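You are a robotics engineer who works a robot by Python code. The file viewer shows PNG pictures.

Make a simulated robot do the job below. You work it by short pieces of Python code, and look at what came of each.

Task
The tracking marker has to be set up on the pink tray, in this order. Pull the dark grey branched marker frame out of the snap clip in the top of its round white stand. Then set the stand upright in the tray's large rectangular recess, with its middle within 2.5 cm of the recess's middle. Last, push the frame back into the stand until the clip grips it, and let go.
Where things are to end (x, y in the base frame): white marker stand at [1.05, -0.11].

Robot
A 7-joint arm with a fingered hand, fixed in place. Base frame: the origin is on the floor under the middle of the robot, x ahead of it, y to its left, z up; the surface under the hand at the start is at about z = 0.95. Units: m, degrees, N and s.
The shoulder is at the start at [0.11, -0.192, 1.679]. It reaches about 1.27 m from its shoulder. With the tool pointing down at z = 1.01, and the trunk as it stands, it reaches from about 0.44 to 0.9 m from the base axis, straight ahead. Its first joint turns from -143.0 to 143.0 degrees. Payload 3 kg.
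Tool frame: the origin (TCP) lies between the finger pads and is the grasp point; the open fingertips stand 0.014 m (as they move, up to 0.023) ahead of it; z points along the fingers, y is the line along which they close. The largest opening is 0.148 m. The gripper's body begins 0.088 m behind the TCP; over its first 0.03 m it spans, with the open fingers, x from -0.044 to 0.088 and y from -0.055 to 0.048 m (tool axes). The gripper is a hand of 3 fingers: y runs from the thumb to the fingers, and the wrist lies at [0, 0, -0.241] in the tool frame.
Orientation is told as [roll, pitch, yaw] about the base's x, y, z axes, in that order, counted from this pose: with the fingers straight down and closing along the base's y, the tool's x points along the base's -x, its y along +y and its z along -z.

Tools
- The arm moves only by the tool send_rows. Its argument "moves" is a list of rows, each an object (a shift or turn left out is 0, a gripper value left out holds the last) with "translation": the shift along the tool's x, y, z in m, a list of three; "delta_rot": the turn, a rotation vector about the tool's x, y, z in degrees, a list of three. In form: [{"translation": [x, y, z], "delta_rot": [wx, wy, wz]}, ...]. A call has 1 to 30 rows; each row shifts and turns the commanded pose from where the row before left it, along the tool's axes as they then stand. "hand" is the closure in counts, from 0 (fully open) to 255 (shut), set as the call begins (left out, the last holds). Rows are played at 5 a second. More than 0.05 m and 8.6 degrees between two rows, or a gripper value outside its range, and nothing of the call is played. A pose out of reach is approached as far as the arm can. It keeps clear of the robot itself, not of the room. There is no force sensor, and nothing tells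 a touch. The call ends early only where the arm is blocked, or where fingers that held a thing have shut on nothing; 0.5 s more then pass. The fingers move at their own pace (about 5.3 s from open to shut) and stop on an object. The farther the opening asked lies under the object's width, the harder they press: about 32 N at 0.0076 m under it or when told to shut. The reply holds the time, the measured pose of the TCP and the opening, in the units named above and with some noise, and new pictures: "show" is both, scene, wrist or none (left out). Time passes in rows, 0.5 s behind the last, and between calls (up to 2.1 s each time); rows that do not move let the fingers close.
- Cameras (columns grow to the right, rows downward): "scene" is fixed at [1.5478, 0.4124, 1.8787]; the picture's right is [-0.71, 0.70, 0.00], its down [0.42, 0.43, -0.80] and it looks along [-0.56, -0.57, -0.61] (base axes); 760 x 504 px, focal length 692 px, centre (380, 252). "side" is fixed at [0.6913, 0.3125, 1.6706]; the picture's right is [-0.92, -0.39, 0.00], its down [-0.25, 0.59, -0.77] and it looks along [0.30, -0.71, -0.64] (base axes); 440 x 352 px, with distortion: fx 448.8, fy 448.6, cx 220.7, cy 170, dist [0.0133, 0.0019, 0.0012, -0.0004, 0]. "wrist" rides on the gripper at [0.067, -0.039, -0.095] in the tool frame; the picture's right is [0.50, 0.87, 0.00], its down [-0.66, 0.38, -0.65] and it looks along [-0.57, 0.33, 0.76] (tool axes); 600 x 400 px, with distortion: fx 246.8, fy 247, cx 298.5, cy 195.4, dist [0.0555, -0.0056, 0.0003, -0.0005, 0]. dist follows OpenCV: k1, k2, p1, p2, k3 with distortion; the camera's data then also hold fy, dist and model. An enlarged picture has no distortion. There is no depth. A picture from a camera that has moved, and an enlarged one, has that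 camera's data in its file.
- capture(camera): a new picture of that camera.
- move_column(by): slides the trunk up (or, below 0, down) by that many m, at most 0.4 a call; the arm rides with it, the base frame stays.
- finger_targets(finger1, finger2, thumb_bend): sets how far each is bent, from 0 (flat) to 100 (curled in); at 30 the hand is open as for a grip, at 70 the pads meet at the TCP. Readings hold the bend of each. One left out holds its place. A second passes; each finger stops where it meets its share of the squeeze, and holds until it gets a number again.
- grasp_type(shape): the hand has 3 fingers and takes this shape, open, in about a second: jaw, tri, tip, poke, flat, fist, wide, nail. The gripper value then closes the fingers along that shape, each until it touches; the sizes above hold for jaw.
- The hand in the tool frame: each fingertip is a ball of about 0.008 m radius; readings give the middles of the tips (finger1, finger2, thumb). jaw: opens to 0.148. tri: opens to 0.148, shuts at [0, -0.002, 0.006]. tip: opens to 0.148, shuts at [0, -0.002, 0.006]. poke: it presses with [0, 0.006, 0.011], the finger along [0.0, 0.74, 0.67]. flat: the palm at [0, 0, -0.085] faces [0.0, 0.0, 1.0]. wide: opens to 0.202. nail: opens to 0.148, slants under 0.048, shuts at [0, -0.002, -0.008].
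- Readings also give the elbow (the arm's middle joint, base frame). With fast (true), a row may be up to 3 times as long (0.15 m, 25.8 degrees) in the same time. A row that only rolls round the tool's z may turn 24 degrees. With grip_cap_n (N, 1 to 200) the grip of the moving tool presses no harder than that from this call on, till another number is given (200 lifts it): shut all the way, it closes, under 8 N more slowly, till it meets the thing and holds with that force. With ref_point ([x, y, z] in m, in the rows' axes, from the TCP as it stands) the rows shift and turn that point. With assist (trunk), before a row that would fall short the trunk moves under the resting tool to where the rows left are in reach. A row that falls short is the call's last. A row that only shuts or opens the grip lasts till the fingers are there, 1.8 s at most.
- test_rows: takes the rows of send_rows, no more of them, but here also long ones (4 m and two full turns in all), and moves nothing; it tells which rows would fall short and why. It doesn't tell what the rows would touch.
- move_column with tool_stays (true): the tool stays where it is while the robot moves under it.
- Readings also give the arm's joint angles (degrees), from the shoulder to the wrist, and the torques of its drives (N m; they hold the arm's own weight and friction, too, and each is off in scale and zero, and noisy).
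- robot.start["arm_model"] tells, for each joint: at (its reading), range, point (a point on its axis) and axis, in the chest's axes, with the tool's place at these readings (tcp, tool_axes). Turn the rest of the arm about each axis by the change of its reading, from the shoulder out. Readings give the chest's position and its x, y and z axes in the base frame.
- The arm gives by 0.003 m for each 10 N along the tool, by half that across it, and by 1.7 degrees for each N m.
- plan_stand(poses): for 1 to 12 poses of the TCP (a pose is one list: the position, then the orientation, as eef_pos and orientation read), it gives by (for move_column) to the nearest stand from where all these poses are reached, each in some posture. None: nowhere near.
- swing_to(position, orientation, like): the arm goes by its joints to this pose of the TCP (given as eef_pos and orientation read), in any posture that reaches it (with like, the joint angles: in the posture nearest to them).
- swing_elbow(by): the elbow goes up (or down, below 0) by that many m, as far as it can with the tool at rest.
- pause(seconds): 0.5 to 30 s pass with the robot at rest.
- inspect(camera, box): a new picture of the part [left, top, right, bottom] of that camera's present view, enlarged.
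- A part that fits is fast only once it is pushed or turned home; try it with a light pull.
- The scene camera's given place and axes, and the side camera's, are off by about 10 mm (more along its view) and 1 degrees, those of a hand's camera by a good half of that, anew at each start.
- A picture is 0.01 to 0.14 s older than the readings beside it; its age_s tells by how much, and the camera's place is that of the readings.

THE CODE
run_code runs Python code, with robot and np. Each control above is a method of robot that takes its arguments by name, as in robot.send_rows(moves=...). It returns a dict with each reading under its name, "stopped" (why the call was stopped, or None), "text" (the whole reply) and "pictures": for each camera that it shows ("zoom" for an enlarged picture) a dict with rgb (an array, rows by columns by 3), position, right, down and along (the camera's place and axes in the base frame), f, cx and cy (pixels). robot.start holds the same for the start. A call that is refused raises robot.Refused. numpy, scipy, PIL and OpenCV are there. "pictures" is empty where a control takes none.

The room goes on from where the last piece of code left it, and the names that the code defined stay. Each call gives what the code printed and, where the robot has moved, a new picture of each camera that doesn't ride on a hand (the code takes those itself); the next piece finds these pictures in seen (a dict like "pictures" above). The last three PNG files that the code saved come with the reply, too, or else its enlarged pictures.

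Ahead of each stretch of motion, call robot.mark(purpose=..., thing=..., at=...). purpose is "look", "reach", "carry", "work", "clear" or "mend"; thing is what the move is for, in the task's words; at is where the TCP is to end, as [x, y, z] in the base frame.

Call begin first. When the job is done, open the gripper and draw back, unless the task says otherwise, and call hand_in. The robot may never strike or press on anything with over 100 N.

Request:
begin()

```text
The code runs in /workdir/runs/start0.
clock: 0.0
eef_pos: [0.902, -0.0855, 1.4395]
orientation: [0.2, 0.0, 0.0]
finger_gap: 0.1479
shape: jaw
bend: [30.0, 30.0, 30.0]
fingertips: [[0.0708, 0.0409, 0.0057], [-0.071, 0.0417, 0.0066], [-0.0003, -0.0828, 0.0064]]
joint angles: [18.1, 37.2, -16.3, 2.7, 13.1, -39.6, -71.1]
joint torques: [-2.21, 19.01, 4.39, 3.09, 0.04, -0.19, 0.13]
elbow: [0.6535, -0.1646, 1.6866]
trunk travel left (down, up): [-0.797, 0.093]
chest position: [0.0043, -0.0027, 1.5949]
chest axes: [[1.0, -0.0002, -0.0024], [0.0002, 1.0, 0.0012], [0.0024, -0.0012, 1.0]]
at 0 s; pictures: scene, side
```

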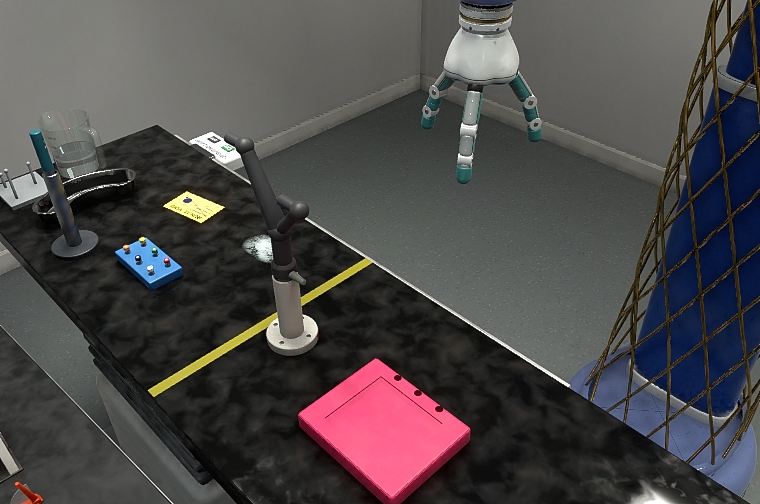

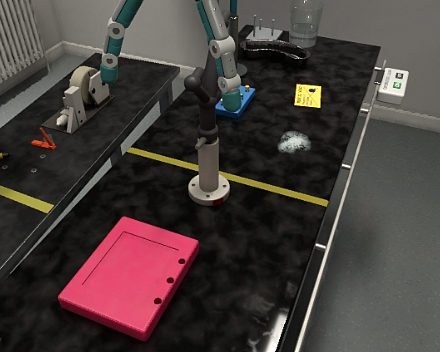

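```python
from PIL import Image
print(robot.start.keys())
print(robot.start['text'])
print(robot.start['arm_model'])
for k,v in robot.start['pictures'].items():
    print(k,{a:b for a,b in v.items() if a!='rgb'})
z1=robot.inspect(camera='scene',box=[190,110,370,370])
z2=robot.inspect(camera='side',box=[140,40,280,220])
w=robot.capture(camera='wrist')
for r in (z1,z2,w):
    for k,v in r['pictures'].items():
        print(k,v['rgb'].shape,{a:b for a,b in v.items() if a!='rgb'})
Image.fromarray(z1['pictures']['zoom']['rgb']).save('a.png')
Image.fromarray(z2['pictures']['zoom']['rgb']).save('b.png')
Image.fromarray(w['pictures']['wrist']['rgb']).save('c.png')
```

```text
dict_keys(['stopped', 'text', 'clock', 'eef_pos', 'orientation', 'finger_gap', 'shape', 'bend', 'fingertips', 'joint angles', 'joint torques', 'elbow', 'trunk travel left (down, up)', 'chest position', 'chest axes', 'pictures', 'arm_model'])
clock: 0.0
eef_pos: [0.902, -0.0855, 1.4395]
orientation: [0.2, 0.0, 0.0]
finger_gap: 0.1479
shape: jaw
bend: [30.0, 30.0, 30.0]
fingertips: [[0.0708, 0.0409, 0.0057], [-0.071, 0.0417, 0.0066], [-0.0003, -0.0828, 0.0064]]
joint angles: [18.1, 37.2, -16.3, 2.7, 13.1, -39.6, -71.1]
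joint torques: [-2.21, 19.01, 4.39, 3.09, 0.04, -0.19, 0.13]
elbow: [0.6535, -0.1646, 1.6866]
trunk travel left (down, up): [-0.797, 0.093]
chest position: [0.0043, -0.0027, 1.5949]
chest axes: [[1.0, -0.0002, -0.0024], [0.0002, 1.0, 0.0012], [0.0024, -0.0012, 1.0]]
{'at': [18.13, 37.24, -16.28, 2.71, 13.1, -39.56, -71.05], 'range': [[-141.0, 141.0], [-24.0, 37.0], [-36.0, 36.0], [-17.0, 37.0], [-164.0, 164.0], [-39.0, 39.0], [-172.0, 172.0]], 'point': [[0.1059, -0.19, 0.0856], [0.2249, -0.229, -0.0837], [0.3694, -0.2528, -0.0257], [0.6501, -0.1653, 0.0947], [0.716, -0.1426, 0.133], [0.8942, -0.0816, 0.0898], [0.8944, -0.0816, 0.0298]], 'axis': [[0.0024, -0.0012, -1.0], [-0.9336, -2.851, 0.0012], [0.7076, -0.2325, -1.8562], [0.8494, -3.8254, 0.8029], [0.8281, 0.2852, 0.4826], [0.9732, -2.8377, 0.0068], [0.0036, -0.0011, -1.0]], 'slides': [False, False, False, False, False, False, False], 'tcp': [0.8951, -0.0818, -0.1509], 'tool_axes': [[-1.0, 0.0003, -0.0036], [0.0003, 1.0, -0.0011], [0.0036, -0.0011, -1.0]]}
scene {'position': array([1.5478, 0.4124, 1.8787]), 'right': array([-0.7147,  0.6994,  0.    ]), 'down': array([ 0.4242,  0.4336, -0.795 ]), 'along': array([-0.556 , -0.5682, -0.6066]), 'f': 692.4, 'cx': 380.0, 'cy': 252.0, 'age_s': 0.057}
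wrist {'position': array([ 0.8351, -0.1227,  1.5337]), 'right': array([-0.4992,  0.8665,  0.0011]), 'down': array([0.6565, 0.3775, 0.653 ]), 'along': array([ 0.5655,  0.3267, -0.7573]), 'f': 246.8, 'cx': 298.5, 'cy': 195.4, 'fy': 247.0, 'dist': array([ 0.0555, -0.0056,  0.0003, -0.0005,  0.    ]), 'model': 'radial', 'age_s': 0.026}
side {'position': array([0.6913, 0.3125, 1.6706]), 'right': array([-0.9222, -0.3868,  0.    ]), 'down': array([-0.2474,  0.5898, -0.7687]), 'along': array([ 0.2974, -0.7089, -0.6396]), 'f': 448.8, 'cx': 220.7, 'cy': 170.0, 'fy': 448.6, 'dist': array([ 0.0133,  0.0019,  0.0012, -0.0004,  0.    ]), 'model': 'radial', 'age_s': 0.096}
zoom (504, 760, 3) {'position': array([1.5478, 0.4124, 1.8787]), 'right': array([-0.7147,  0.6994,  0.    ]), 'down': array([ 0.4242,  0.4336, -0.795 ]), 'along': array([-0.556 , -0.5682, -0.6066]), 'f': 1342.1, 'cx': 573.8, 'cy': 275.3, 'age_s': 0.057}
zoom (351, 440, 3) {'position': array([0.6913, 0.3125, 1.6706]), 'right': array([-0.9222, -0.3868,  0.    ]), 'down': array([-0.2474,  0.5898, -0.7687]), 'along': array([ 0.2974, -0.7089, -0.6396]), 'f': 874.3, 'cx': 240.7, 'cy': 253.2, 'age_s': 0.096}
wrist (400, 600, 3) {'position': array([ 0.8351, -0.1227,  1.5337]), 'right': array([-0.4992,  0.8665,  0.0011]), 'down': array([0.6565, 0.3775, 0.653 ]), 'along': array([ 0.5655,  0.3267, -0.7573]), 'f': 246.8, 'cx': 298.5, 'cy': 195.4, 'fy': 247.0, 'dist': array([ 0.0555, -0.0056,  0.0003, -0.0005,  0.    ]), 'model': 'radial', 'age_s': 0.026}
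at 0 s; pictures: a.png, b.png, c.png
```

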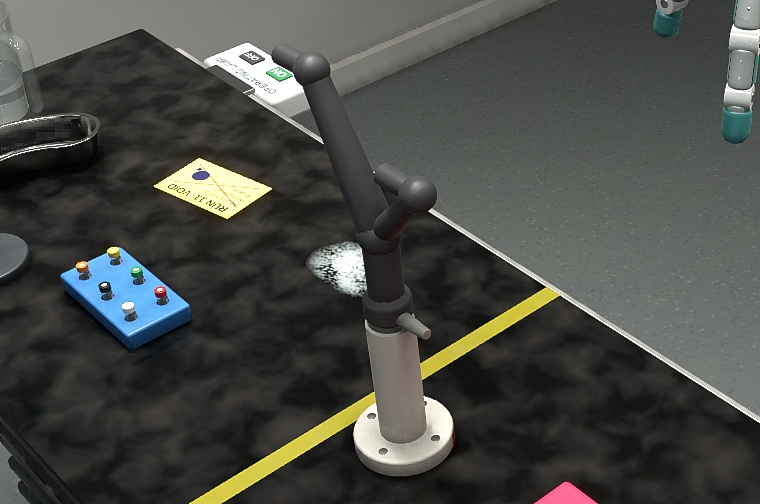

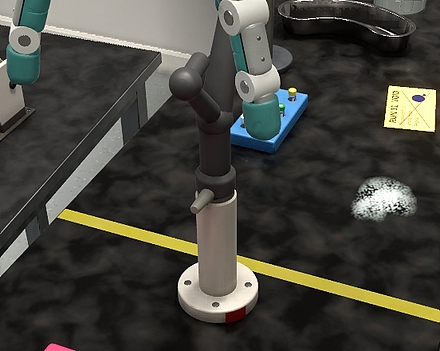

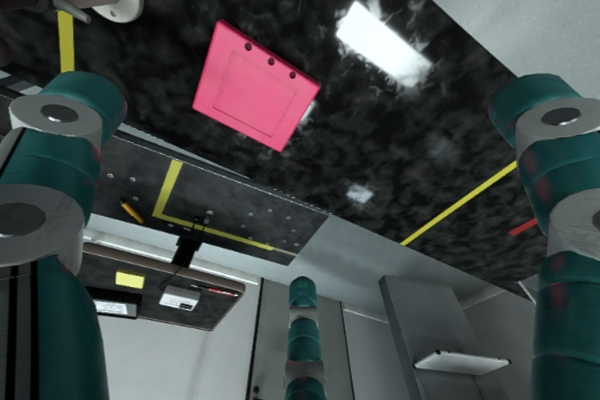

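```python
def zoom(cam,box,name=None):
    r=robot.inspect(camera=cam,box=box)
    p=r['pictures']['zoom']
    if name: Image.fromarray(p['rgb']).save(name)
    return p
s_top=zoom('scene',[205,120,335,250],'a.png')
s_mid=zoom('scene',[230,225,350,305],'b.png')
s_bot=zoom('scene',[230,285,350,365],'c.png')
for p in (s_top,s_mid,s_bot): print(p['f'],p['cx'],p['cy'])
```

```text
2684.2 806.5 511.8
4361.9 947.0 170.1
4361.9 947.0 -207.9
at 0 s; pictures: a.png, b.png, c.png
```

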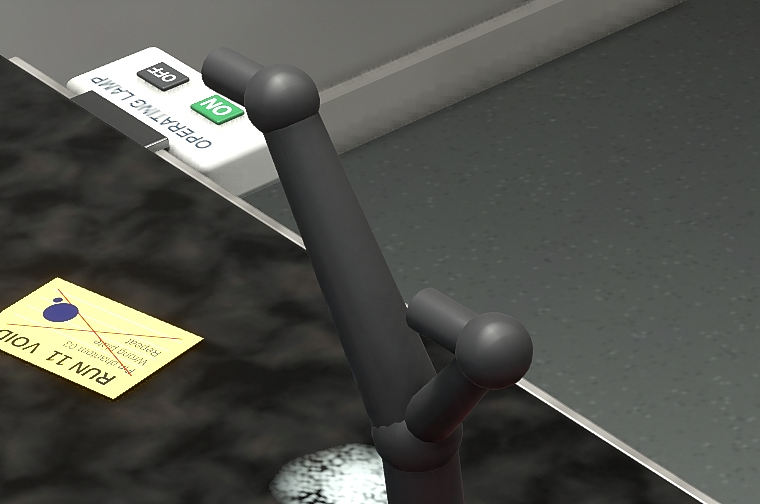

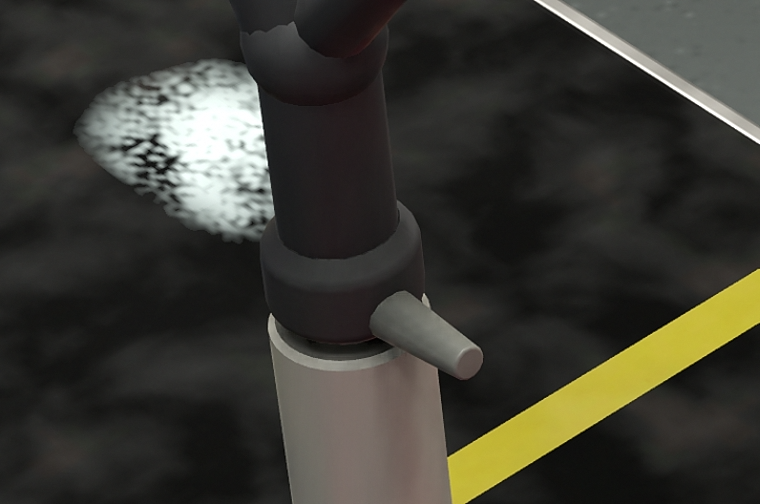

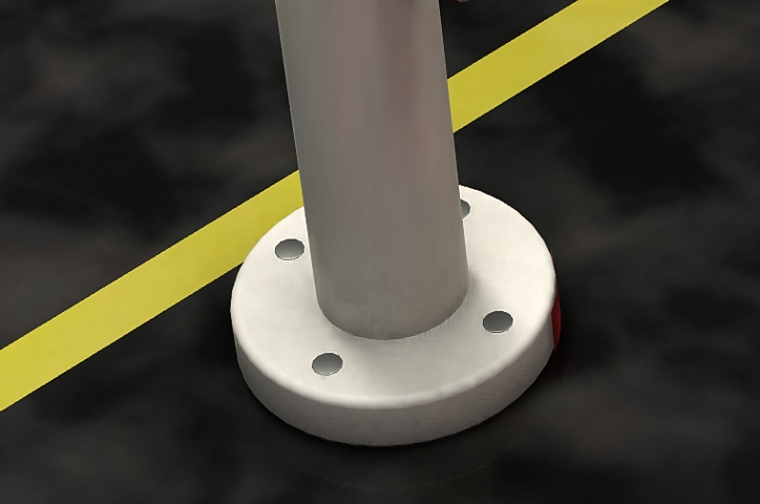

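```python
d_top=zoom('side',[160,45,260,125])
d_mid=zoom('side',[165,100,255,172])
d_bot=zoom('side',[165,150,255,222])
d_tray=zoom('side',[45,205,215,345])
Image.fromarray(np.vstack([np.hstack([d_top['rgb'][:350],d_mid['rgb'][:350]]),np.hstack([d_bot['rgb'][:350],d_tray['rgb'][:350]])])).resize((1320,1050),Image.LANCZOS).save('a.png')
s_tray=zoom('scene',[285,350,485,504],'b.png')
w_tray=zoom('wrist',[170,10,340,160],'c.png')
```

```text
at 0 s; pictures: a.png, b.png, c.png
```

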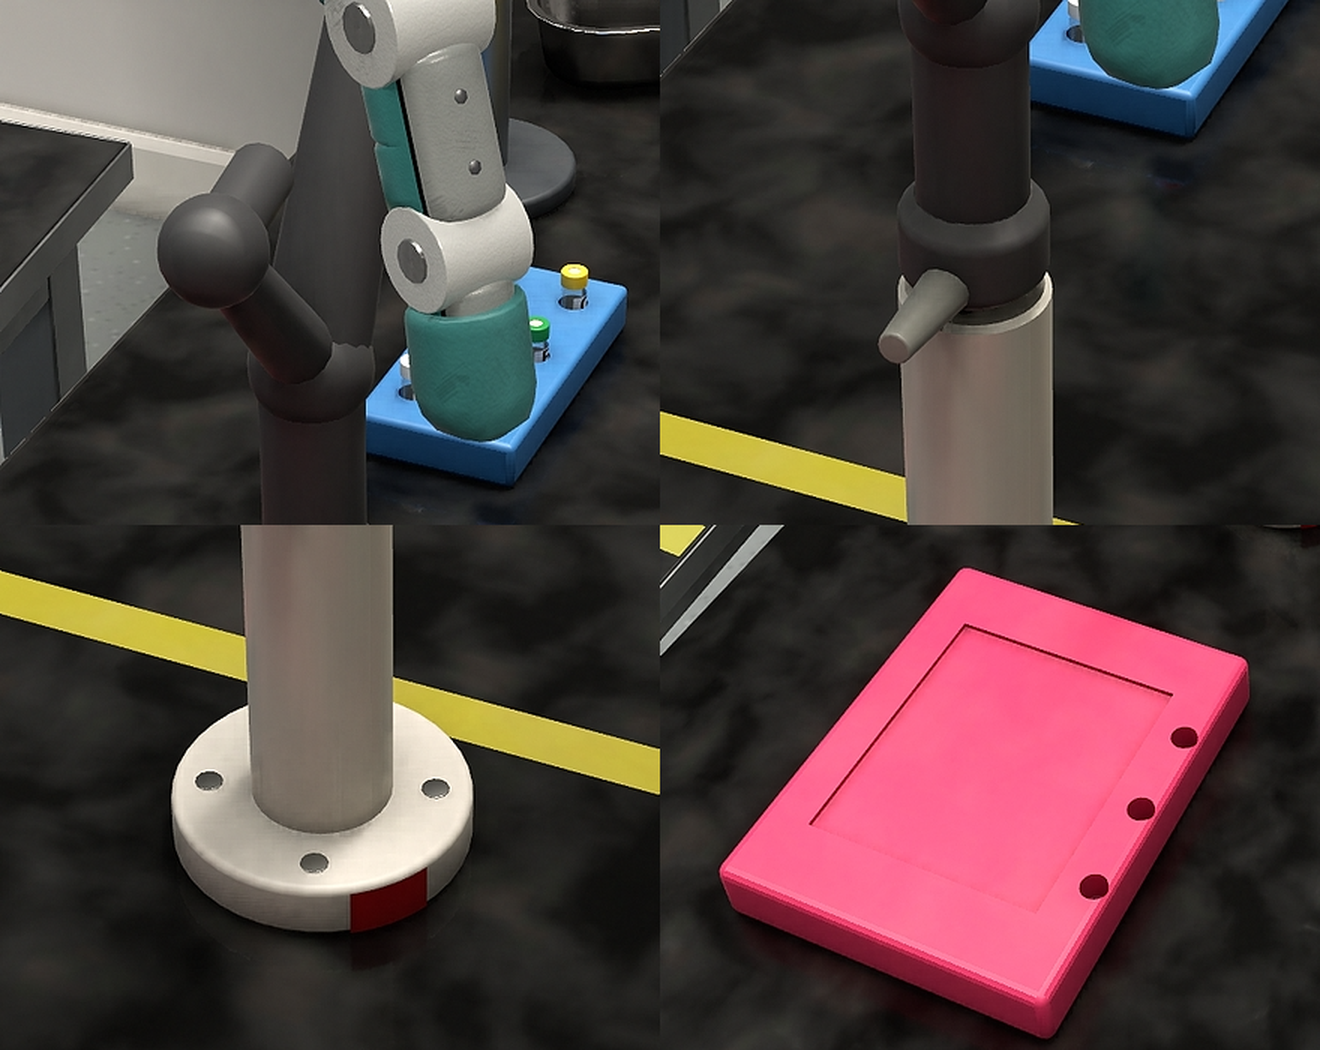

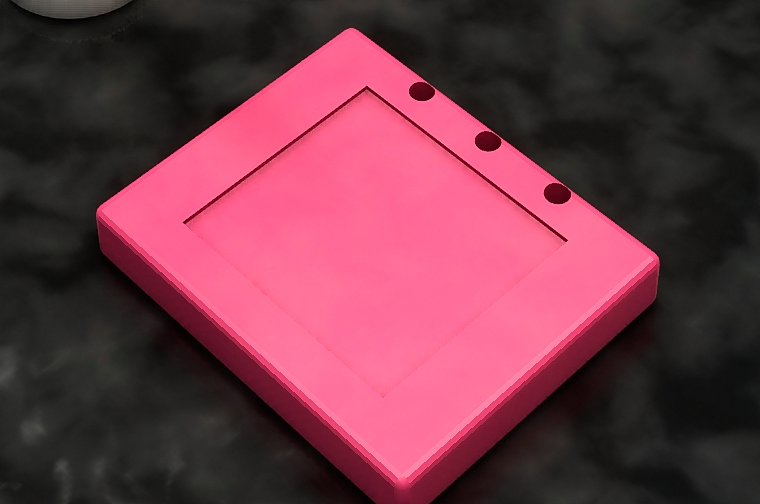

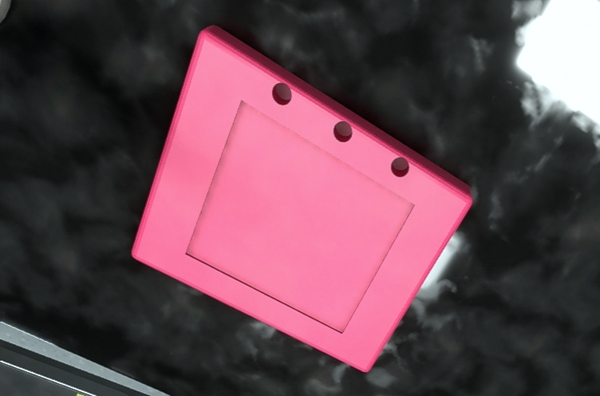

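```python
import cv2
from scipy.spatial.transform import Rotation as Rot
from scipy.optimize import least_squares
np.set_printoptions(precision=4,suppress=True,linewidth=160)
def nrm(p,uv):
    if 'dist' in p:
        K=np.array([[p['f'],0,p['cx']],[0,p['fy'],p['cy']],[0,0,1]])
        return cv2.undistortPoints(np.array([[uv]],float),K,np.array(p['dist']))[0,0]
    return np.array([(uv[0]-p['cx'])/p['f'],(uv[1]-p['cy'])/p['f']])
def Rc(p): return np.array([p['right'],p['down'],p['along']]).T
def ray(p,uv):
    d=Rc(p)@np.r_[nrm(p,uv),1]; return np.array(p['position']),d/np.linalg.norm(d)
def tri(rs):
    A=sum(np.eye(3)-np.outer(d,d) for o,d in rs); b=sum((np.eye(3)-np.outer(d,d))@o for o,d in rs)
    X=np.linalg.solve(A,b); return X,[np.linalg.norm(np.cross(X-o,d)) for o,d in rs]
def m(u,v): return ((u%660+.5)/1.5-.5,(v%525+.5)/1.5-.5)
obs={
'A':[('scene',s_tray,(367,87)),('side',d_tray,m(1173,694)),('wrist',w_tray,(242,101))],
'B':[('scene',s_tray,(568,240)),('side',d_tray,m(1036,911)),('wrist',w_tray,(414,205))],
'C':[('scene',s_tray,(383,398)),('side',d_tray,m(809,825)),('wrist',w_tray,(344,333))],
'D':[('scene',s_tray,(183,222)),('side',d_tray,m(965,625)),('wrist',w_tray,(186,254))],
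'h1':[('scene',s_tray,(421.5,91)),('side',d_tray,m(1184,737)),('wrist',w_tray,(282,93.5))],
'h2':[('scene',s_tray,(487.5,141)),('side',d_tray,m(1140.5,808.5)),('wrist',w_tray,(343,131))],
'h3':[('scene',s_tray,(557,193)),('side',d_tray,m(1094,886)),('wrist',w_tray,(400,167))],
'bx':[('scene',s_bot,(327,364)),('side',d_bot,m(208.5,781))],
'by':[('scene',s_bot,(497.5,321.5)),('side',d_bot,m(314,862))],
'ball2':[('scene',s_top,(494,351)),('side',d_top,m(213.5,250))],
'pin':[('scene',s_mid,(470,362)),('side',d_mid,m(894,347))],
'hub':[('scene',s_mid,(314,34)),('side',d_top,m(311.5,370))],
}
for k,o in obs.items():
    X,e=tri([ray(p,uv) for c,p,uv in o]); print(k,X,np.array(e))
    if len(o)==3: print('   2:',tri([ray(p,uv) for c,p,uv in o[:2]]))
s_hand=zoom('scene',[400,0,570,190],'a.png')
d_hand=zoom('side',[85,0,255,125]); Image.fromarray(d_hand['rgb']).resize((880,702),Image.LANCZOS).save('b.png')
w_st=zoom('wrist',[0,0,160,100],'c.png')
```

```text
A [ 0.9825 -0.1731  0.9983] [0.0095 0.0056 0.0043]
   2: (array([ 0.9825, -0.1682,  1.002 ]), [np.float64(0.007150668986315244), np.float64(0.007150668986315279)])
B [ 0.9829 -0.0343  0.9984] [0.01   0.0067 0.0037]
   2: (array([ 0.9824, -0.0309,  1.0017]), [np.float64(0.00810713742900033), np.float64(0.008107137429000195)])
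C [ 1.1081 -0.0342  0.9962] [0.0093 0.0068 0.0028]
   2: (array([ 1.1072, -0.0322,  0.9977]), [np.float64(0.007960335963327802), np.float64(0.007960335963327746)])
D [ 1.1078 -0.174   0.9968] [0.0094 0.0051 0.0045]
   2: (array([ 1.1068, -0.1699,  0.9992]), [np.float64(0.0070143079162640065), np.float64(0.0070143079162638955)])
h1 [ 0.9646 -0.1507  0.9985] [0.0091 0.0055 0.0042]
   2: (array([ 0.9649, -0.1458,  1.0026]), [np.float64(0.006842816401290229), np.float64(0.006842816401290213)])
h2 [ 0.9647 -0.1038  0.9981] [0.0092 0.0059 0.0039]
   2: (array([ 0.965 , -0.0994,  1.0022]), [np.float64(0.007131216110503822), np.float64(0.007131216110503737)])
h3 [ 0.9649 -0.0569  0.9981] [0.0093 0.0062 0.0036]
   2: (array([ 0.9647, -0.0532,  1.0018]), [np.float64(0.007469573325891486), np.float64(0.007469573325891518)])
bx [ 1.0444 -0.3623  0.987 ] [0.0065 0.0065]
by [ 0.9987 -0.3405  0.9879] [0.0064 0.0064]
ball2 [ 1.011  -0.3169  1.2799] [0.0036 0.0036]
pin [ 1.0107 -0.322   1.1328] [0.0051 0.0051]
hub [ 1.0105 -0.3774  1.2101] [0.003 0.003]
at 0 s; pictures: a.png, b.png, c.png
```

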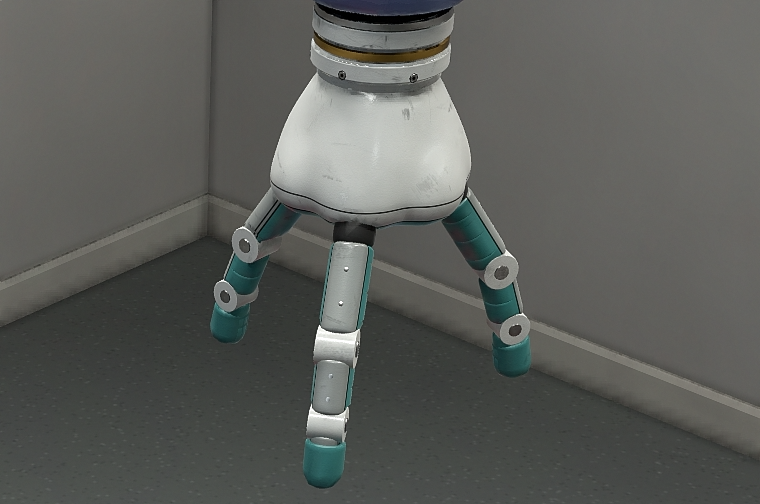

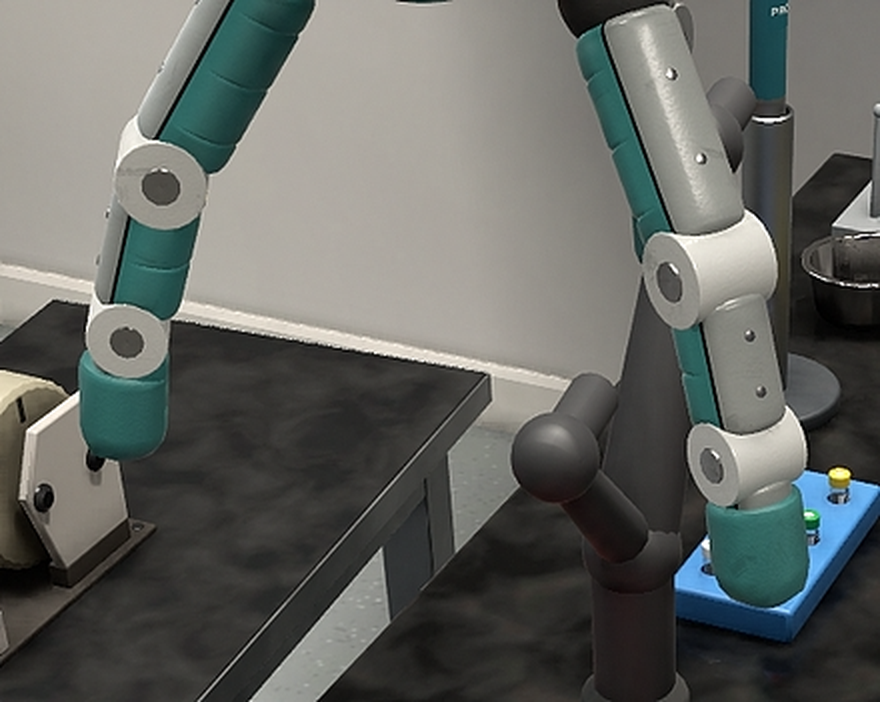

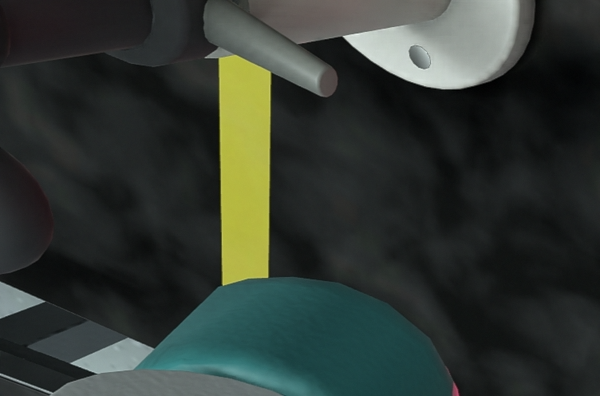

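```python
R0=np.diag([-1.,1,-1])
def Rtool(o): return Rot.from_euler('xyz',o,degrees=True).as_matrix()@R0
def ori(R): return Rot.from_matrix(R@R0.T).as_euler('xyz',degrees=True)
st=robot.start
Rt=Rtool(st['orientation']); tips=[np.array(st['eef_pos'])+Rt@np.array(t) for t in st['fingertips']]
obs['pin'].append(('wrist',w_st,(328.5,82)))
obs['by'].append(('wrist',w_st,(420,57)))
obs['bmy']=[('scene',s_bot,(289,249))]
obs['bmx']=[('side',d_bot,m(435,788))]
known=[('scene',s_hand,(513,361),tips[0],.002),('scene',s_hand,(323,472),tips[1],.002),('scene',s_hand,(227,329),tips[2],.002),
       ('side',d_hand,(380.5,286),tips[0],.002),('side',d_hand,(61.5,214),tips[1],.002)]
cams=['scene','side','wrist']
cal={c:np.zeros(6) for c in cams}
def cpose(c,p,cl=None):
    e=(cl or cal)[c]; R=Rc(p); return np.array(p['position'])+R@e[:3], R@Rot.from_rotvec(e[3:]).as_matrix()
def cray(c,p,uv,cl=None):
    o,R=cpose(c,p,cl); d=R@np.r_[nrm(p,uv),1]; return o,d/np.linalg.norm(d)
def proj(c,p,X,cl=None):
    o,R=cpose(c,p,cl); q=(np.atleast_2d(X)-o)@R
    if 'dist' in p:
        K=np.array([[p['f'],0,p['cx']],[0,p['fy'],p['cy']],[0,0,1]])
        return cv2.projectPoints(q,np.zeros(3),np.zeros(3),K,np.array(p['dist']))[0][:,0].squeeze()
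    return (q[:,:2]/q[:,2:]*p['f']+[p['cx'],p['cy']]).squeeze()
def err(c,p,uv,X,cl):
    o,R=cpose(c,p,cl); q=(X-o)@R; return q[:2]-nrm(p,uv)*q[2]
def onz(c,p,uv,z):
    o,d=cray(c,p,uv); return o+d*(z-o[2])/d[2]
names=list(obs)
X0=[tri([ray(p,uv) for c,p,uv in obs[k]])[0] if len(obs[k])>1 else onz(*obs[k][0],0.987) for k in names]
def res(v):
    cl={c:v[6*i:6*i+6] for i,c in enumerate(cams)}; P=dict(zip(names,v[18:].reshape(-1,3))); r=[]
    for c in cams:
        s=.55 if c=='wrist' else 1
        r+=list(cl[c]/(s*np.array([.006,.006,.012,.011,.011,.011])))
    for k in names:
        for c,p,uv in obs[k]: r+=list(err(c,p,uv,P[k],cl)/(.0015 if k=='hub' else .0005))
    for c,p,uv,X,s in known: r+=list(err(c,p,uv,X,cl)/s)
    zs=np.array([P[k][2] for k in ['A','B','C','D','h1','h2','h3']]); r+=list((zs-zs.mean())/.0004)
    B=np.array([P[k] for k in ['bx','by','bmx','bmy']]); r+=list((B[:,2]-B[:,2].mean())/.0003)
    r+=list((B[0]+B[2]-B[1]-B[3])/.0006); r+=list((B.mean(0)-P['hub'])[:2]/.002)
    r+=list((np.mean([P[k] for k in 'ABCD'],0)[:2]-[1.05,-.11])/.004)
    return np.array(r)
sol=least_squares(res,np.r_[np.zeros(18),np.ravel(X0)],x_scale=.01)
print(sol.cost)
cal={c:sol.x[6*i:6*i+6] for i,c in enumerate(cams)}; P=dict(zip(names,sol.x[18:].reshape(-1,3)))
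for c in cams: print(c,cal[c][:3],np.degrees(cal[c][3:]))
sd=np.sqrt(np.diag(np.linalg.inv(sol.jac.T@sol.jac)))[18:].reshape(-1,3)
for k,s in zip(names,sd): print(k,P[k],s)
print('recess',np.mean([P[k] for k in 'ABCD'],0),'stand',np.mean([P[k] for k in ['bx','by','bmx','bmy']],0))
```

```text
1050.427010599484
scene [ 0.026  -0.0044  0.1405] [ 1.2502 -1.4269  1.1649]
side [0.0042 0.0151 0.0801] [ 3.2653 -2.5392  0.9782]
wrist [-0.0255  0.0142  0.0343] [-0.6021  1.155   3.0038]
A [ 0.9902 -0.156   1.0832] [0.0017 0.0022 0.004 ]
B [ 0.9912 -0.0415  1.0822] [0.0017 0.0018 0.004 ]
C [ 1.0946 -0.0421  1.0817] [0.0022 0.002  0.004 ]
D [ 1.0936 -0.1577  1.0828] [0.0022 0.0023 0.004 ]
h1 [ 0.9756 -0.1374  1.0831] [0.0016 0.0021 0.004 ]
h2 [ 0.9759 -0.0987  1.0826] [0.0016 0.0019 0.004 ]
h3 [ 0.9762 -0.0599  1.0823] [0.0016 0.0018 0.004 ]
bx [ 1.047  -0.3143  1.0831] [0.0021 0.0035 0.0043]
by [ 1.0134 -0.2984  1.0835] [0.0019 0.0033 0.0043]
ball2 [ 1.0103 -0.2791  1.3151] [0.0016 0.0026 0.002 ]
pin [ 1.0106 -0.2832  1.1935] [0.0018 0.0029 0.0031]
hub [ 1.0143 -0.3267  1.2616] [0.0021 0.0036 0.0029]
bmy [ 1.0272 -0.3521  1.0829] [0.0022 0.0039 0.0043]
bmx [ 0.9923 -0.3353  1.0828] [0.002  0.0037 0.0043]
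recess [ 1.0424 -0.0993  1.0825] stand [ 1.02   -0.325   1.0831]
at 0 s; pictures: none, as the robot has not moved
```

```python
for k in names:
    print(k,[(c,np.round(err(c,p,uv,P[k],cal)*1000,1)) for c,p,uv in obs[k]])
z={c:np.zeros(6) for c in cams}
for c,p,uv,X,s in known: print(c,uv,proj(c,p,X,z),err(c,p,uv,X,z))
print(proj('wrist',w_st,[0.9987,-0.3405,0.9879],z),proj('wrist',w_st,[1.0444,-0.3623,0.987],z),proj('wrist',w_st,[1.0107,-0.322,1.1328],z))
print({a:b for a,b in w_st.items() if a!='rgb'})
```

```text
A [('scene', array([1.1, 0.5])), ('side', array([1.5, 1.7])), ('wrist', array([-2.4,  1.6]))]
B [('scene', array([-0.2, -0.5])), ('side', array([-2.5, -0.7])), ('wrist', array([ 0.7, -2.1]))]
C [('scene', array([-0.7, -1.5])), ('side', array([-0.2,  0. ])), ('wrist', array([1. , 0.9]))]
D [('scene', array([ 0.1, -0.4])), ('side', array([4., 3.])), ('wrist', array([-1.6,  4.6]))]
h1 [('scene', array([1.3, 0.7])), ('side', array([1. , 0.8])), ('wrist', array([-2. ,  0.9]))]
h2 [('scene', array([1. , 0.2])), ('side', array([-0.2, -0. ])), ('wrist', array([-1. , -0.1]))]
h3 [('scene', array([ 0.6, -0.1])), ('side', array([-1.9, -0.8])), ('wrist', array([ 0. , -1.6]))]
bx [('scene', array([-0.9, -0.5])), ('side', array([-0.4,  0. ]))]
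by [('scene', array([-5.3,  0.4])), ('side', array([-4.3, -3.9])), ('wrist', array([ 8.3, -8.9]))]
ball2 [('scene', array([0.1, 0.2])), ('side', array([ 0.1, -0.2]))]
pin [('scene', array([2.5, 0.5])), ('side', array([3.5, 2.3])), ('wrist', array([-3.6,  4.9]))]
hub [('scene', array([-0.1,  1.9])), ('side', array([-2.3, -1.5]))]
bmy [('scene', array([ 1.1, -0.3]))]
bmx [('side', array([-0.6, -1.4]))]
scene (513, 361) [482.6099 374.4731] [-0.0154  0.0068]
scene (323, 472) [299.9695 479.6033] [-0.0106  0.0035]
scene (227, 329) [207.2053 340.8904] [-0.0103  0.0062]
side (380.5, 286) [374.7272 288.8082] [-0.0022  0.0011]
side (61.5, 214) [ 60.5259 222.287 ] [-0.0004  0.0035]
[510.6379  -3.9534] [445.5139  75.1618] [362.1717 101.4423]
{'position': array([ 0.8351, -0.1227,  1.5337]), 'right': array([-0.4992,  0.8665,  0.0011]), 'down': array([0.6565, 0.3775, 0.653 ]), 'along': array([ 0.5655,  0.3267, -0.7573]), 'f': 998.8, 'cx': 1133.3, 'cy': 757.1, 'age_s': 0.026}
at 0 s; pictures: none, as the robot has not moved
```

```python
obs['bx'].append(obs['by'].pop())
sol=least_squares(res,np.r_[np.zeros(18),np.ravel(X0)],x_scale=.01)
print(sol.cost)
cal={c:sol.x[6*i:6*i+6] for i,c in enumerate(cams)}; P=dict(zip(names,sol.x[18:].reshape(-1,3)))
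for c in cams: print(c,cal[c][:3],np.degrees(cal[c][3:]))
sd=np.sqrt(np.diag(np.linalg.inv(sol.jac.T@sol.jac)))[18:].reshape(-1,3)
for k,s in zip(names,sd): print(k,P[k],s,[(c,np.round(err(c,p,uv,P[k],cal)*1000,1)) for c,p,uv in obs[k]])
for c,p,uv,X,s in known: print(c,uv,proj(c,p,X),err(c,p,uv,X,cal))
print('recess',np.mean([P[k] for k in 'ABCD'],0),'stand',np.mean([P[k] for k in ['bx','by','bmx','bmy']],0))
```

```text
12.202991897263207
scene [-0.0005 -0.0007  0.0144] [-0.1255 -0.6408  0.446 ]
side [-0.003   0.0004 -0.    ] [-0.2966  0.0924  0.1026]
wrist [-0.0036 -0.0039  0.0117] [ 0.0867 -0.0375 -0.1718]
A [ 0.9881 -0.1791  0.99  ] [0.0018 0.0024 0.0047] [('scene', array([-0.1, -0.2])), ('side', array([-0.2,  0.1])), ('wrist', array([ 0. , -0.1]))]
B [ 0.9883 -0.0404  0.9902] [0.0017 0.0019 0.0047] [('scene', array([-0.5,  0. ])), ('side', array([-0.2,  0.3])), ('wrist', array([ 0.2, -0.3]))]
C [ 1.1129 -0.0397  0.9899] [0.0022 0.0021 0.0047] [('scene', array([ 0.4, -0.3])), ('side', array([-0.2,  0.2])), ('wrist', array([-0.5,  0.2]))]
D [ 1.113  -0.1794  0.99  ] [0.0023 0.0025 0.0047] [('scene', array([-0.1,  0.1])), ('side', array([-0. , -0.4])), ('wrist', array([ 0.4, -0.2]))]
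h1 [ 0.9701 -0.1568  0.99  ] [0.0017 0.0023 0.0047] [('scene', array([0.2, 0.2])), ('side', array([ 0.2, -0.1])), ('wrist', array([-0.1,  0.1]))]
h2 [ 0.9702 -0.1098  0.99  ] [0.0017 0.0021 0.0047] [('scene', array([0.2, 0.1])), ('side', array([ 0.3, -0.1])), ('wrist', array([-0.1,  0.3]))]
h3 [ 0.9704 -0.0629  0.9901] [0.0017 0.0019 0.0047] [('scene', array([0.1, 0.2])), ('side', array([-0. , -0.2])), ('wrist', array([ 0. , -0.1]))]
bx [ 1.0498 -0.3757  0.9746] [0.0023 0.004  0.0052] [('scene', array([-0.1, -0.1])), ('side', array([ 0.3, -0.1])), ('wrist', array([0.1, 0.2]))]
by [ 1.0039 -0.3541  0.9747] [0.0021 0.0038 0.0052] [('scene', array([-0. ,  0.1])), ('side', array([0. , 0.1]))]
ball2 [ 1.0161 -0.3264  1.2723] [0.0017 0.0029 0.0023] [('scene', array([-0.1, -0.3])), ('side', array([-0.1,  0.3]))]
pin [ 1.016  -0.3332  1.123 ] [0.0019 0.0032 0.0036] [('scene', array([-0. , -0.1])), ('side', array([-0.2,  0.2])), ('wrist', array([-0. , -0.1]))]
hub [ 1.0156 -0.3881  1.2014] [0.0022 0.004  0.0034] [('scene', array([0.4, 1. ])), ('side', array([ 0.1, -1. ]))]
bmy [ 1.0283 -0.4217  0.9747] [0.0023 0.0044 0.0052] [('scene', array([0., 0.]))]
bmx [ 0.9824 -0.4001  0.9747] [0.0022 0.0043 0.0052] [('side', array([ 0., -0.]))]
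scene (513, 361) [509.0405 363.3678] [-0.002   0.0012]
scene (323, 472) [323.967  472.0042] [0.0004 0.    ]
scene (227, 329) [227.9569 332.0259] [0.0005 0.0016]
side (380.5, 286) [380.3099 281.4997] [-0.0001 -0.0017]
side (61.5, 214) [ 64.9188 215.4259] [0.0014 0.0006]
recess [ 1.0506 -0.1096  0.99  ] stand [ 1.0161 -0.3879  0.9747]
at 0 s; pictures: none, as the robot has not moved
```

```python
S0=np.array([1.0161,-0.3879])
def onplane(c,p,uv,n,X):
    o,d=cray(c,p,uv); n=np.array(n,float); return o+d*((np.array(X)-o)@n)/(d@n)
onx=lambda c,p,uv: onplane(c,p,uv,[1,0,0],[1.016,0,0])
print('ball1',onx('scene',s_top,(282,99)),'stub1',onx('scene',s_top,(215,65)),'stub2',onx('scene',s_top,(421,306)))
def rad(c,p,a,b,X):
    o,d1=cray(c,p,a);o,d2=cray(c,p,b); return np.arccos(d1@d2)/2*np.linalg.norm(np.array(X)-o)
print('ball r',rad('scene',s_top,(455,351),(533,351),P['ball2']),'hub r',rad('scene',s_mid,(240,38),(389,32),P['hub']))
def axd(c,p,uv,S=S0):
    o,d=cray(c,p,uv); t=((S-o[:2])@d[:2])/(d[:2]@d[:2]); X=o+t*d; return np.round([np.cross(d[:2]/np.linalg.norm(d[:2]),X[:2]-S),X[2]],4)
for n,p,uvs in [('stem',s_mid,[(260,95),(385,80),(274,225),(398,210)]),('collar',s_mid,[(261,255),(421,240),(267,305),(425,285)]),('tubetop',s_mid,[(269,322),(429,303)]),('tube',s_mid,[(291,490),(450,480)]),('tubeb',s_bot,[(316,290),(468,282)]),('base',s_bot,[(231,305),(556,285),(238,355),(554,340)])]:
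    print(n,[axd('scene',p,uv) for uv in uvs])
def circ(C,r,ax=(0,0,1),n=72):
    ax=np.array(ax,float); ax/=np.linalg.norm(ax); a=np.cross(ax,[.3,.5,.1]); a/=np.linalg.norm(a); b=np.cross(ax,a)
    t=np.linspace(0,2*np.pi,n)[:,None]; return np.array(C)+r*(np.cos(t)*a+np.sin(t)*b)
def overlay(c,p,curves,col=(0,255,0),scale=1):
    im=np.ascontiguousarray(p['rgb']).copy()
    if scale!=1: im=cv2.resize(im,None,fx=scale,fy=scale,interpolation=cv2.INTER_CUBIC)
    for cu in curves:
        for q in np.atleast_2d(proj(c,p,cu)):
            q=(q+.5)*scale-.5
            if np.all(np.abs(q)<5000): cv2.circle(im,(int(round(q[0])),int(round(q[1]))),1,col,-1)
    return im
cs=[circ([*S0,z],r) for z,r in [(0.9747,.048),(0.955,.048),(1.111,.0225),(1.137,.0215),(1.141,.017),(1.19,.0165)]]
Image.fromarray(np.vstack([overlay('scene',s_mid,cs),overlay('scene',s_bot,cs)])).save('a.png')
Image.fromarray(np.vstack([overlay('side',d_mid,cs,scale=1.5),overlay('side',d_bot,cs,scale=1.5)])).save('b.png')
Rg=np.array([[0,0,1.],[0,-1,0],[1,0,0]]).T  # x up, y=-Y, z=+X
Rg2=np.array([[0,0,-1.],[0,1,0],[1,0,0]]).T
print(ori(Rg),ori(Rg2))
for R in (Rg,Rg2):
    print(robot.plan_stand(poses=[[*p,*ori(R)] for p in [(0.9,-.388,1.17),(1.016,-.388,1.17),(1.016,-.388,1.28),(1.05,-.11,1.2),(1.05,-.11,1.3)]])['text'])
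```

```text
ball1 [ 1.016 -0.457  1.335] stub1 [ 1.016  -0.5062  1.3323] stub2 [ 1.016  -0.374   1.2715]
ball r 0.015444521485544191 hub r 0.0194389397356438
stem [array([0.016 , 1.1856]), array([-0.0171,  1.1857]), array([0.0169, 1.142 ]), array([-0.0167,  1.1419])]
collar [array([0.0215, 1.1325]), array([-0.0219,  1.1308]), array([0.0218, 1.1149]), array([-0.0217,  1.115 ])]
tubetop [array([0.0218, 1.1089]), array([-0.0222,  1.1085])]
tube [array([0.0222, 1.0472]), array([-0.0227,  1.0431])]
tubeb [array([0.0222, 0.9774]), array([-0.0222,  0.9722])]
base [array([0.0471, 0.9778]), array([-0.0479,  0.9679]), array([0.0474, 0.9574]), array([-0.0458,  0.9453])]
solution.py:74: UserWarning: Gimbal lock detected. Setting third angle to zero since it is not possible to uniquely determine all angles.
[180.  90.   0.] [  0. -90.   0.]
by: -0.1
by: -0.1
at 0 s; pictures: scene, side, a.png, b.png
```

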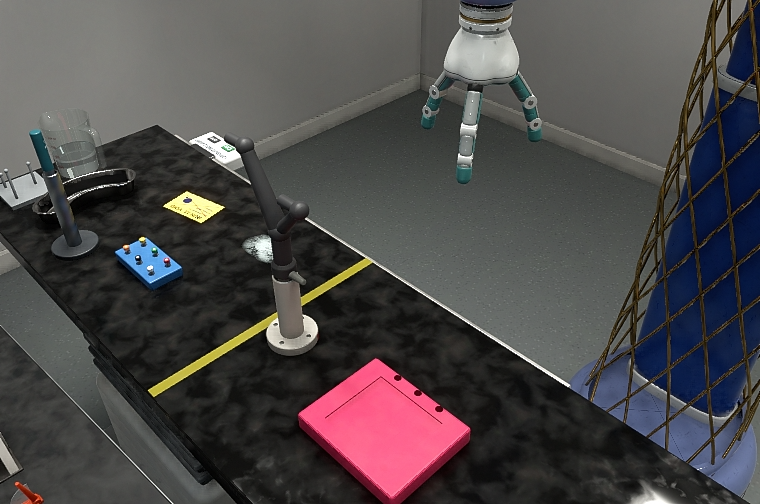

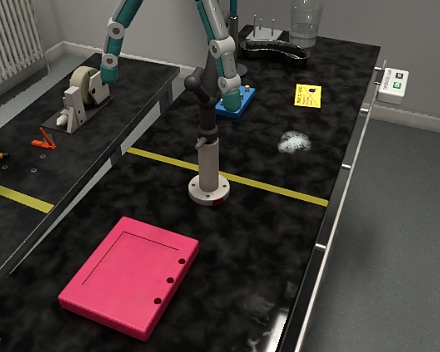

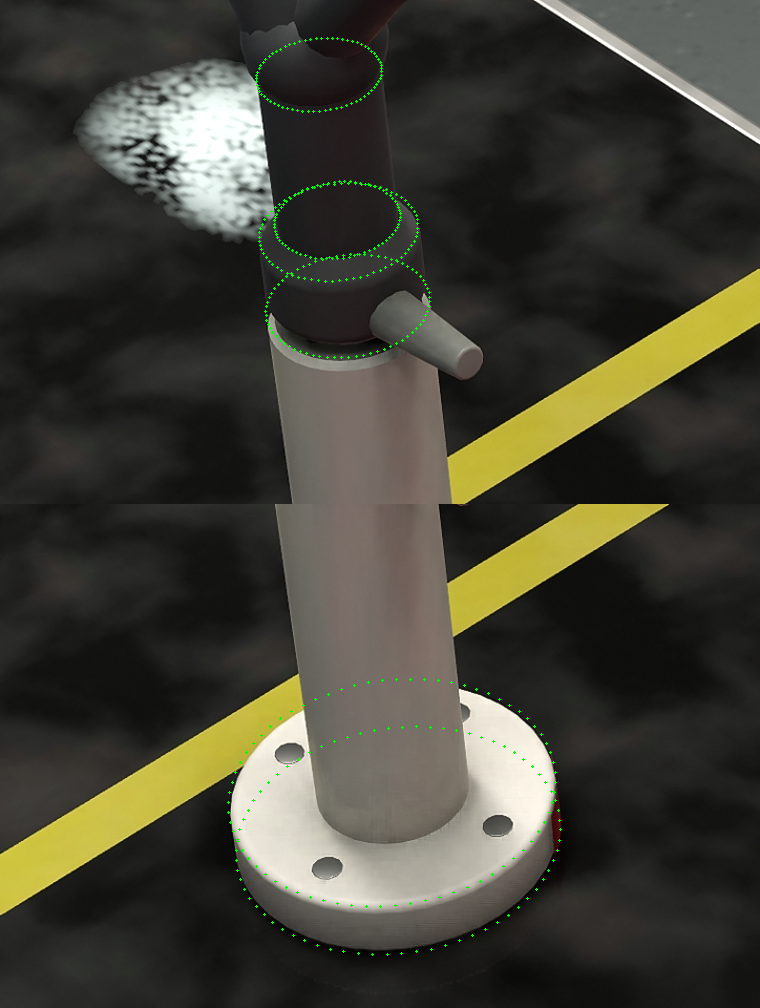

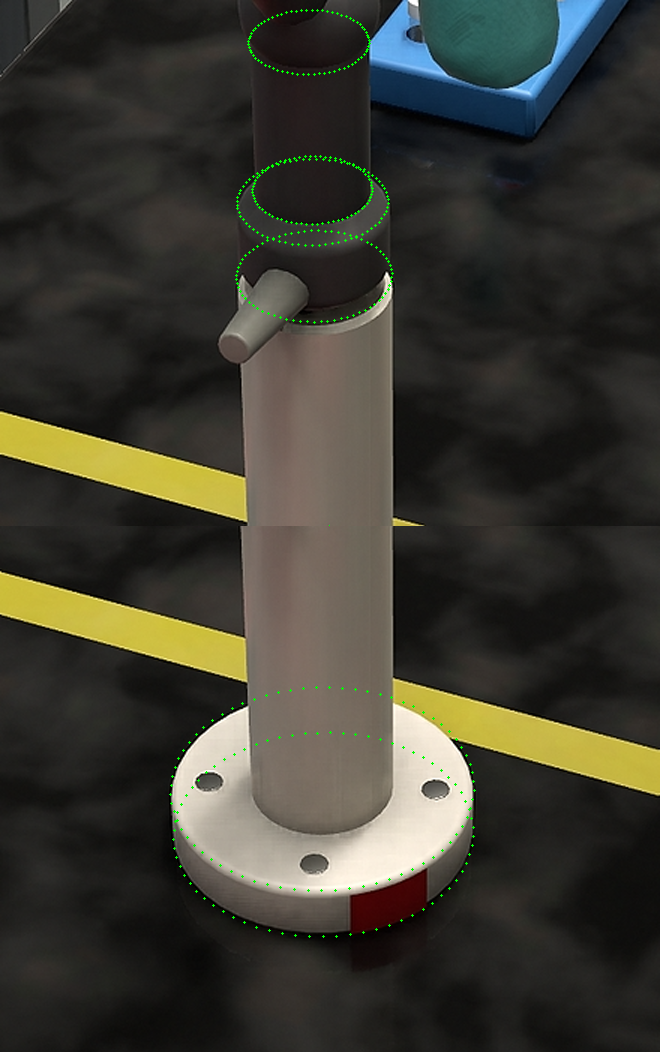

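```python
import warnings; warnings.filterwarnings('ignore')
sc=st['pictures']['scene']; sdp=st['pictures']['side']
print('stub1',tri([cray('scene',s_top,(215,65)),cray('side',d_hand,(365,50))]))
for n,uv in dict(near=(372,261),far=(152,393),near2=(570,385),note=(204,222),note2=(224,207),rack=(182,272),rack2=(152,289),pole=(98,243),btn=(240,165)).items(): print(n,onz('scene',sc,uv,.956))
for uv in [(351,28),(659,260),(402,482),(97,210)]: print('tray',onz('scene',s_tray,uv,.99))
Rdn=Rot.from_euler('y',90,degrees=True).as_matrix()@Rg
print(Rdn,ori(Rdn))
hp=[[*p,*ori(Rg)] for p in [(0.9,-.388,1.17),(1.016,-.388,1.16),(1.016,-.388,1.28),(1.05,-.11,1.19),(1.05,-.11,1.3)]]
for extra in ([(0.93,-.55,.975)],[(1.016,-.388,1.08),(1.05,-.11,1.11)],[(0.93,-.55,.975),(1.016,-.388,1.08),(1.05,-.11,1.11)],[(0.93,.15,.975)],[(0.88,-.5,.975)],[(0.88,-.3,.975)]):
    print(extra,robot.plan_stand(poses=hp+[[*p,*ori(Rdn)] for p in extra])['text'])
am=st['arm_model']
def fk(q,chest,axes=np.eye(3)):
    R=np.eye(3); t=np.zeros(3); pts=[]
    for i in range(7):
        p=np.array(am['point'][i]); pts.append(R@p+t)
        Ri=Rot.from_rotvec(np.array(am['axis'][i])*np.radians(q[i]-am['at'][i])).as_matrix()
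        t=t+R@(p-Ri@p); R=R@Ri
    A=np.array(axes).T
    return chest+A@(R@np.array(am['tcp'])+t), A@R@np.array(am['tool_axes']).T, chest+np.array(pts)@A.T
print(fk(am['at'],np.array(st['chest position']),st['chest axes']))
print(fk([0]*7,np.zeros(3)))
```

```text
stub1 (array([ 1.0207, -0.498 ,  1.3365]), [np.float64(0.0005567676611846457), np.float64(0.0005567676611848739)])
near [ 0.7514 -0.4506  0.956 ]
far [ 1.2734 -0.4529  0.956 ]
near2 [0.7487 0.0427 0.956 ]
note [ 0.9254 -0.8318  0.956 ]
note2 [ 0.8571 -0.8514  0.956 ]
rack [ 1.0597 -0.7068  0.956 ]
rack2 [ 1.1327 -0.7021  0.956 ]
pole [ 1.138  -0.9301  0.956 ]
btn [ 0.7153 -0.9881  0.956 ]
tray [ 0.965  -0.2148  0.99  ]
tray [ 0.9659 -0.0017  0.99  ]
tray [ 1.1375 -0.0034  0.99  ]
tray [ 1.138  -0.2147  0.99  ]
[[ 1.  0.  0.]
 [ 0. -1.  0.]
 [ 0.  0. -1.]] [  0.   0. 180.]
[(0.93, -0.55, 0.975)] by: None
[(1.016, -0.388, 1.08), (1.05, -0.11, 1.11)] by: None
[(0.93, -0.55, 0.975), (1.016, -0.388, 1.08), (1.05, -0.11, 1.11)] by: None
[(0.93, 0.15, 0.975)] by: None
[(0.88, -0.5, 0.975)] by: -0.3
[(0.88, -0.3, 0.975)] by: -0.2
(array([ 0.899 , -0.0845,  1.4418]), array([[-1.    ,  0.0005,  0.0012],
       [ 0.0005,  1.    ,  0.0001],
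       [-0.0012,  0.0001, -1.    ]]), array([[ 0.1104, -0.1928,  1.68  ],
       [ 0.229 , -0.2316,  1.5104],
       [ 0.3736, -0.2555,  1.568 ],
       [ 0.6546, -0.1682,  1.6878],
       [ 0.7206, -0.1456,  1.726 ],
       [ 0.8987, -0.0846,  1.6825],
       [ 0.8988, -0.0845,  1.6225]]))
(array([ 0.1269, -0.1691, -1.0212]), array([[ 0.    ,  1.    ,  0.0022],
       [ 1.    ,  0.    , -0.0012],
       [-0.0012,  0.0022, -1.    ]]), array([[ 0.1059, -0.19  ,  0.0856],
       [ 0.2311, -0.1902, -0.0837],
       [ 0.2314, -0.168 , -0.2397],
       [ 0.2547, -0.1685, -0.5565],
       [ 0.2548, -0.1686, -0.6361],
       [ 0.1264, -0.1688, -0.7805],
       [ 0.1265, -0.1688, -0.8405]]))
at 0 s; pictures: scene, side
```

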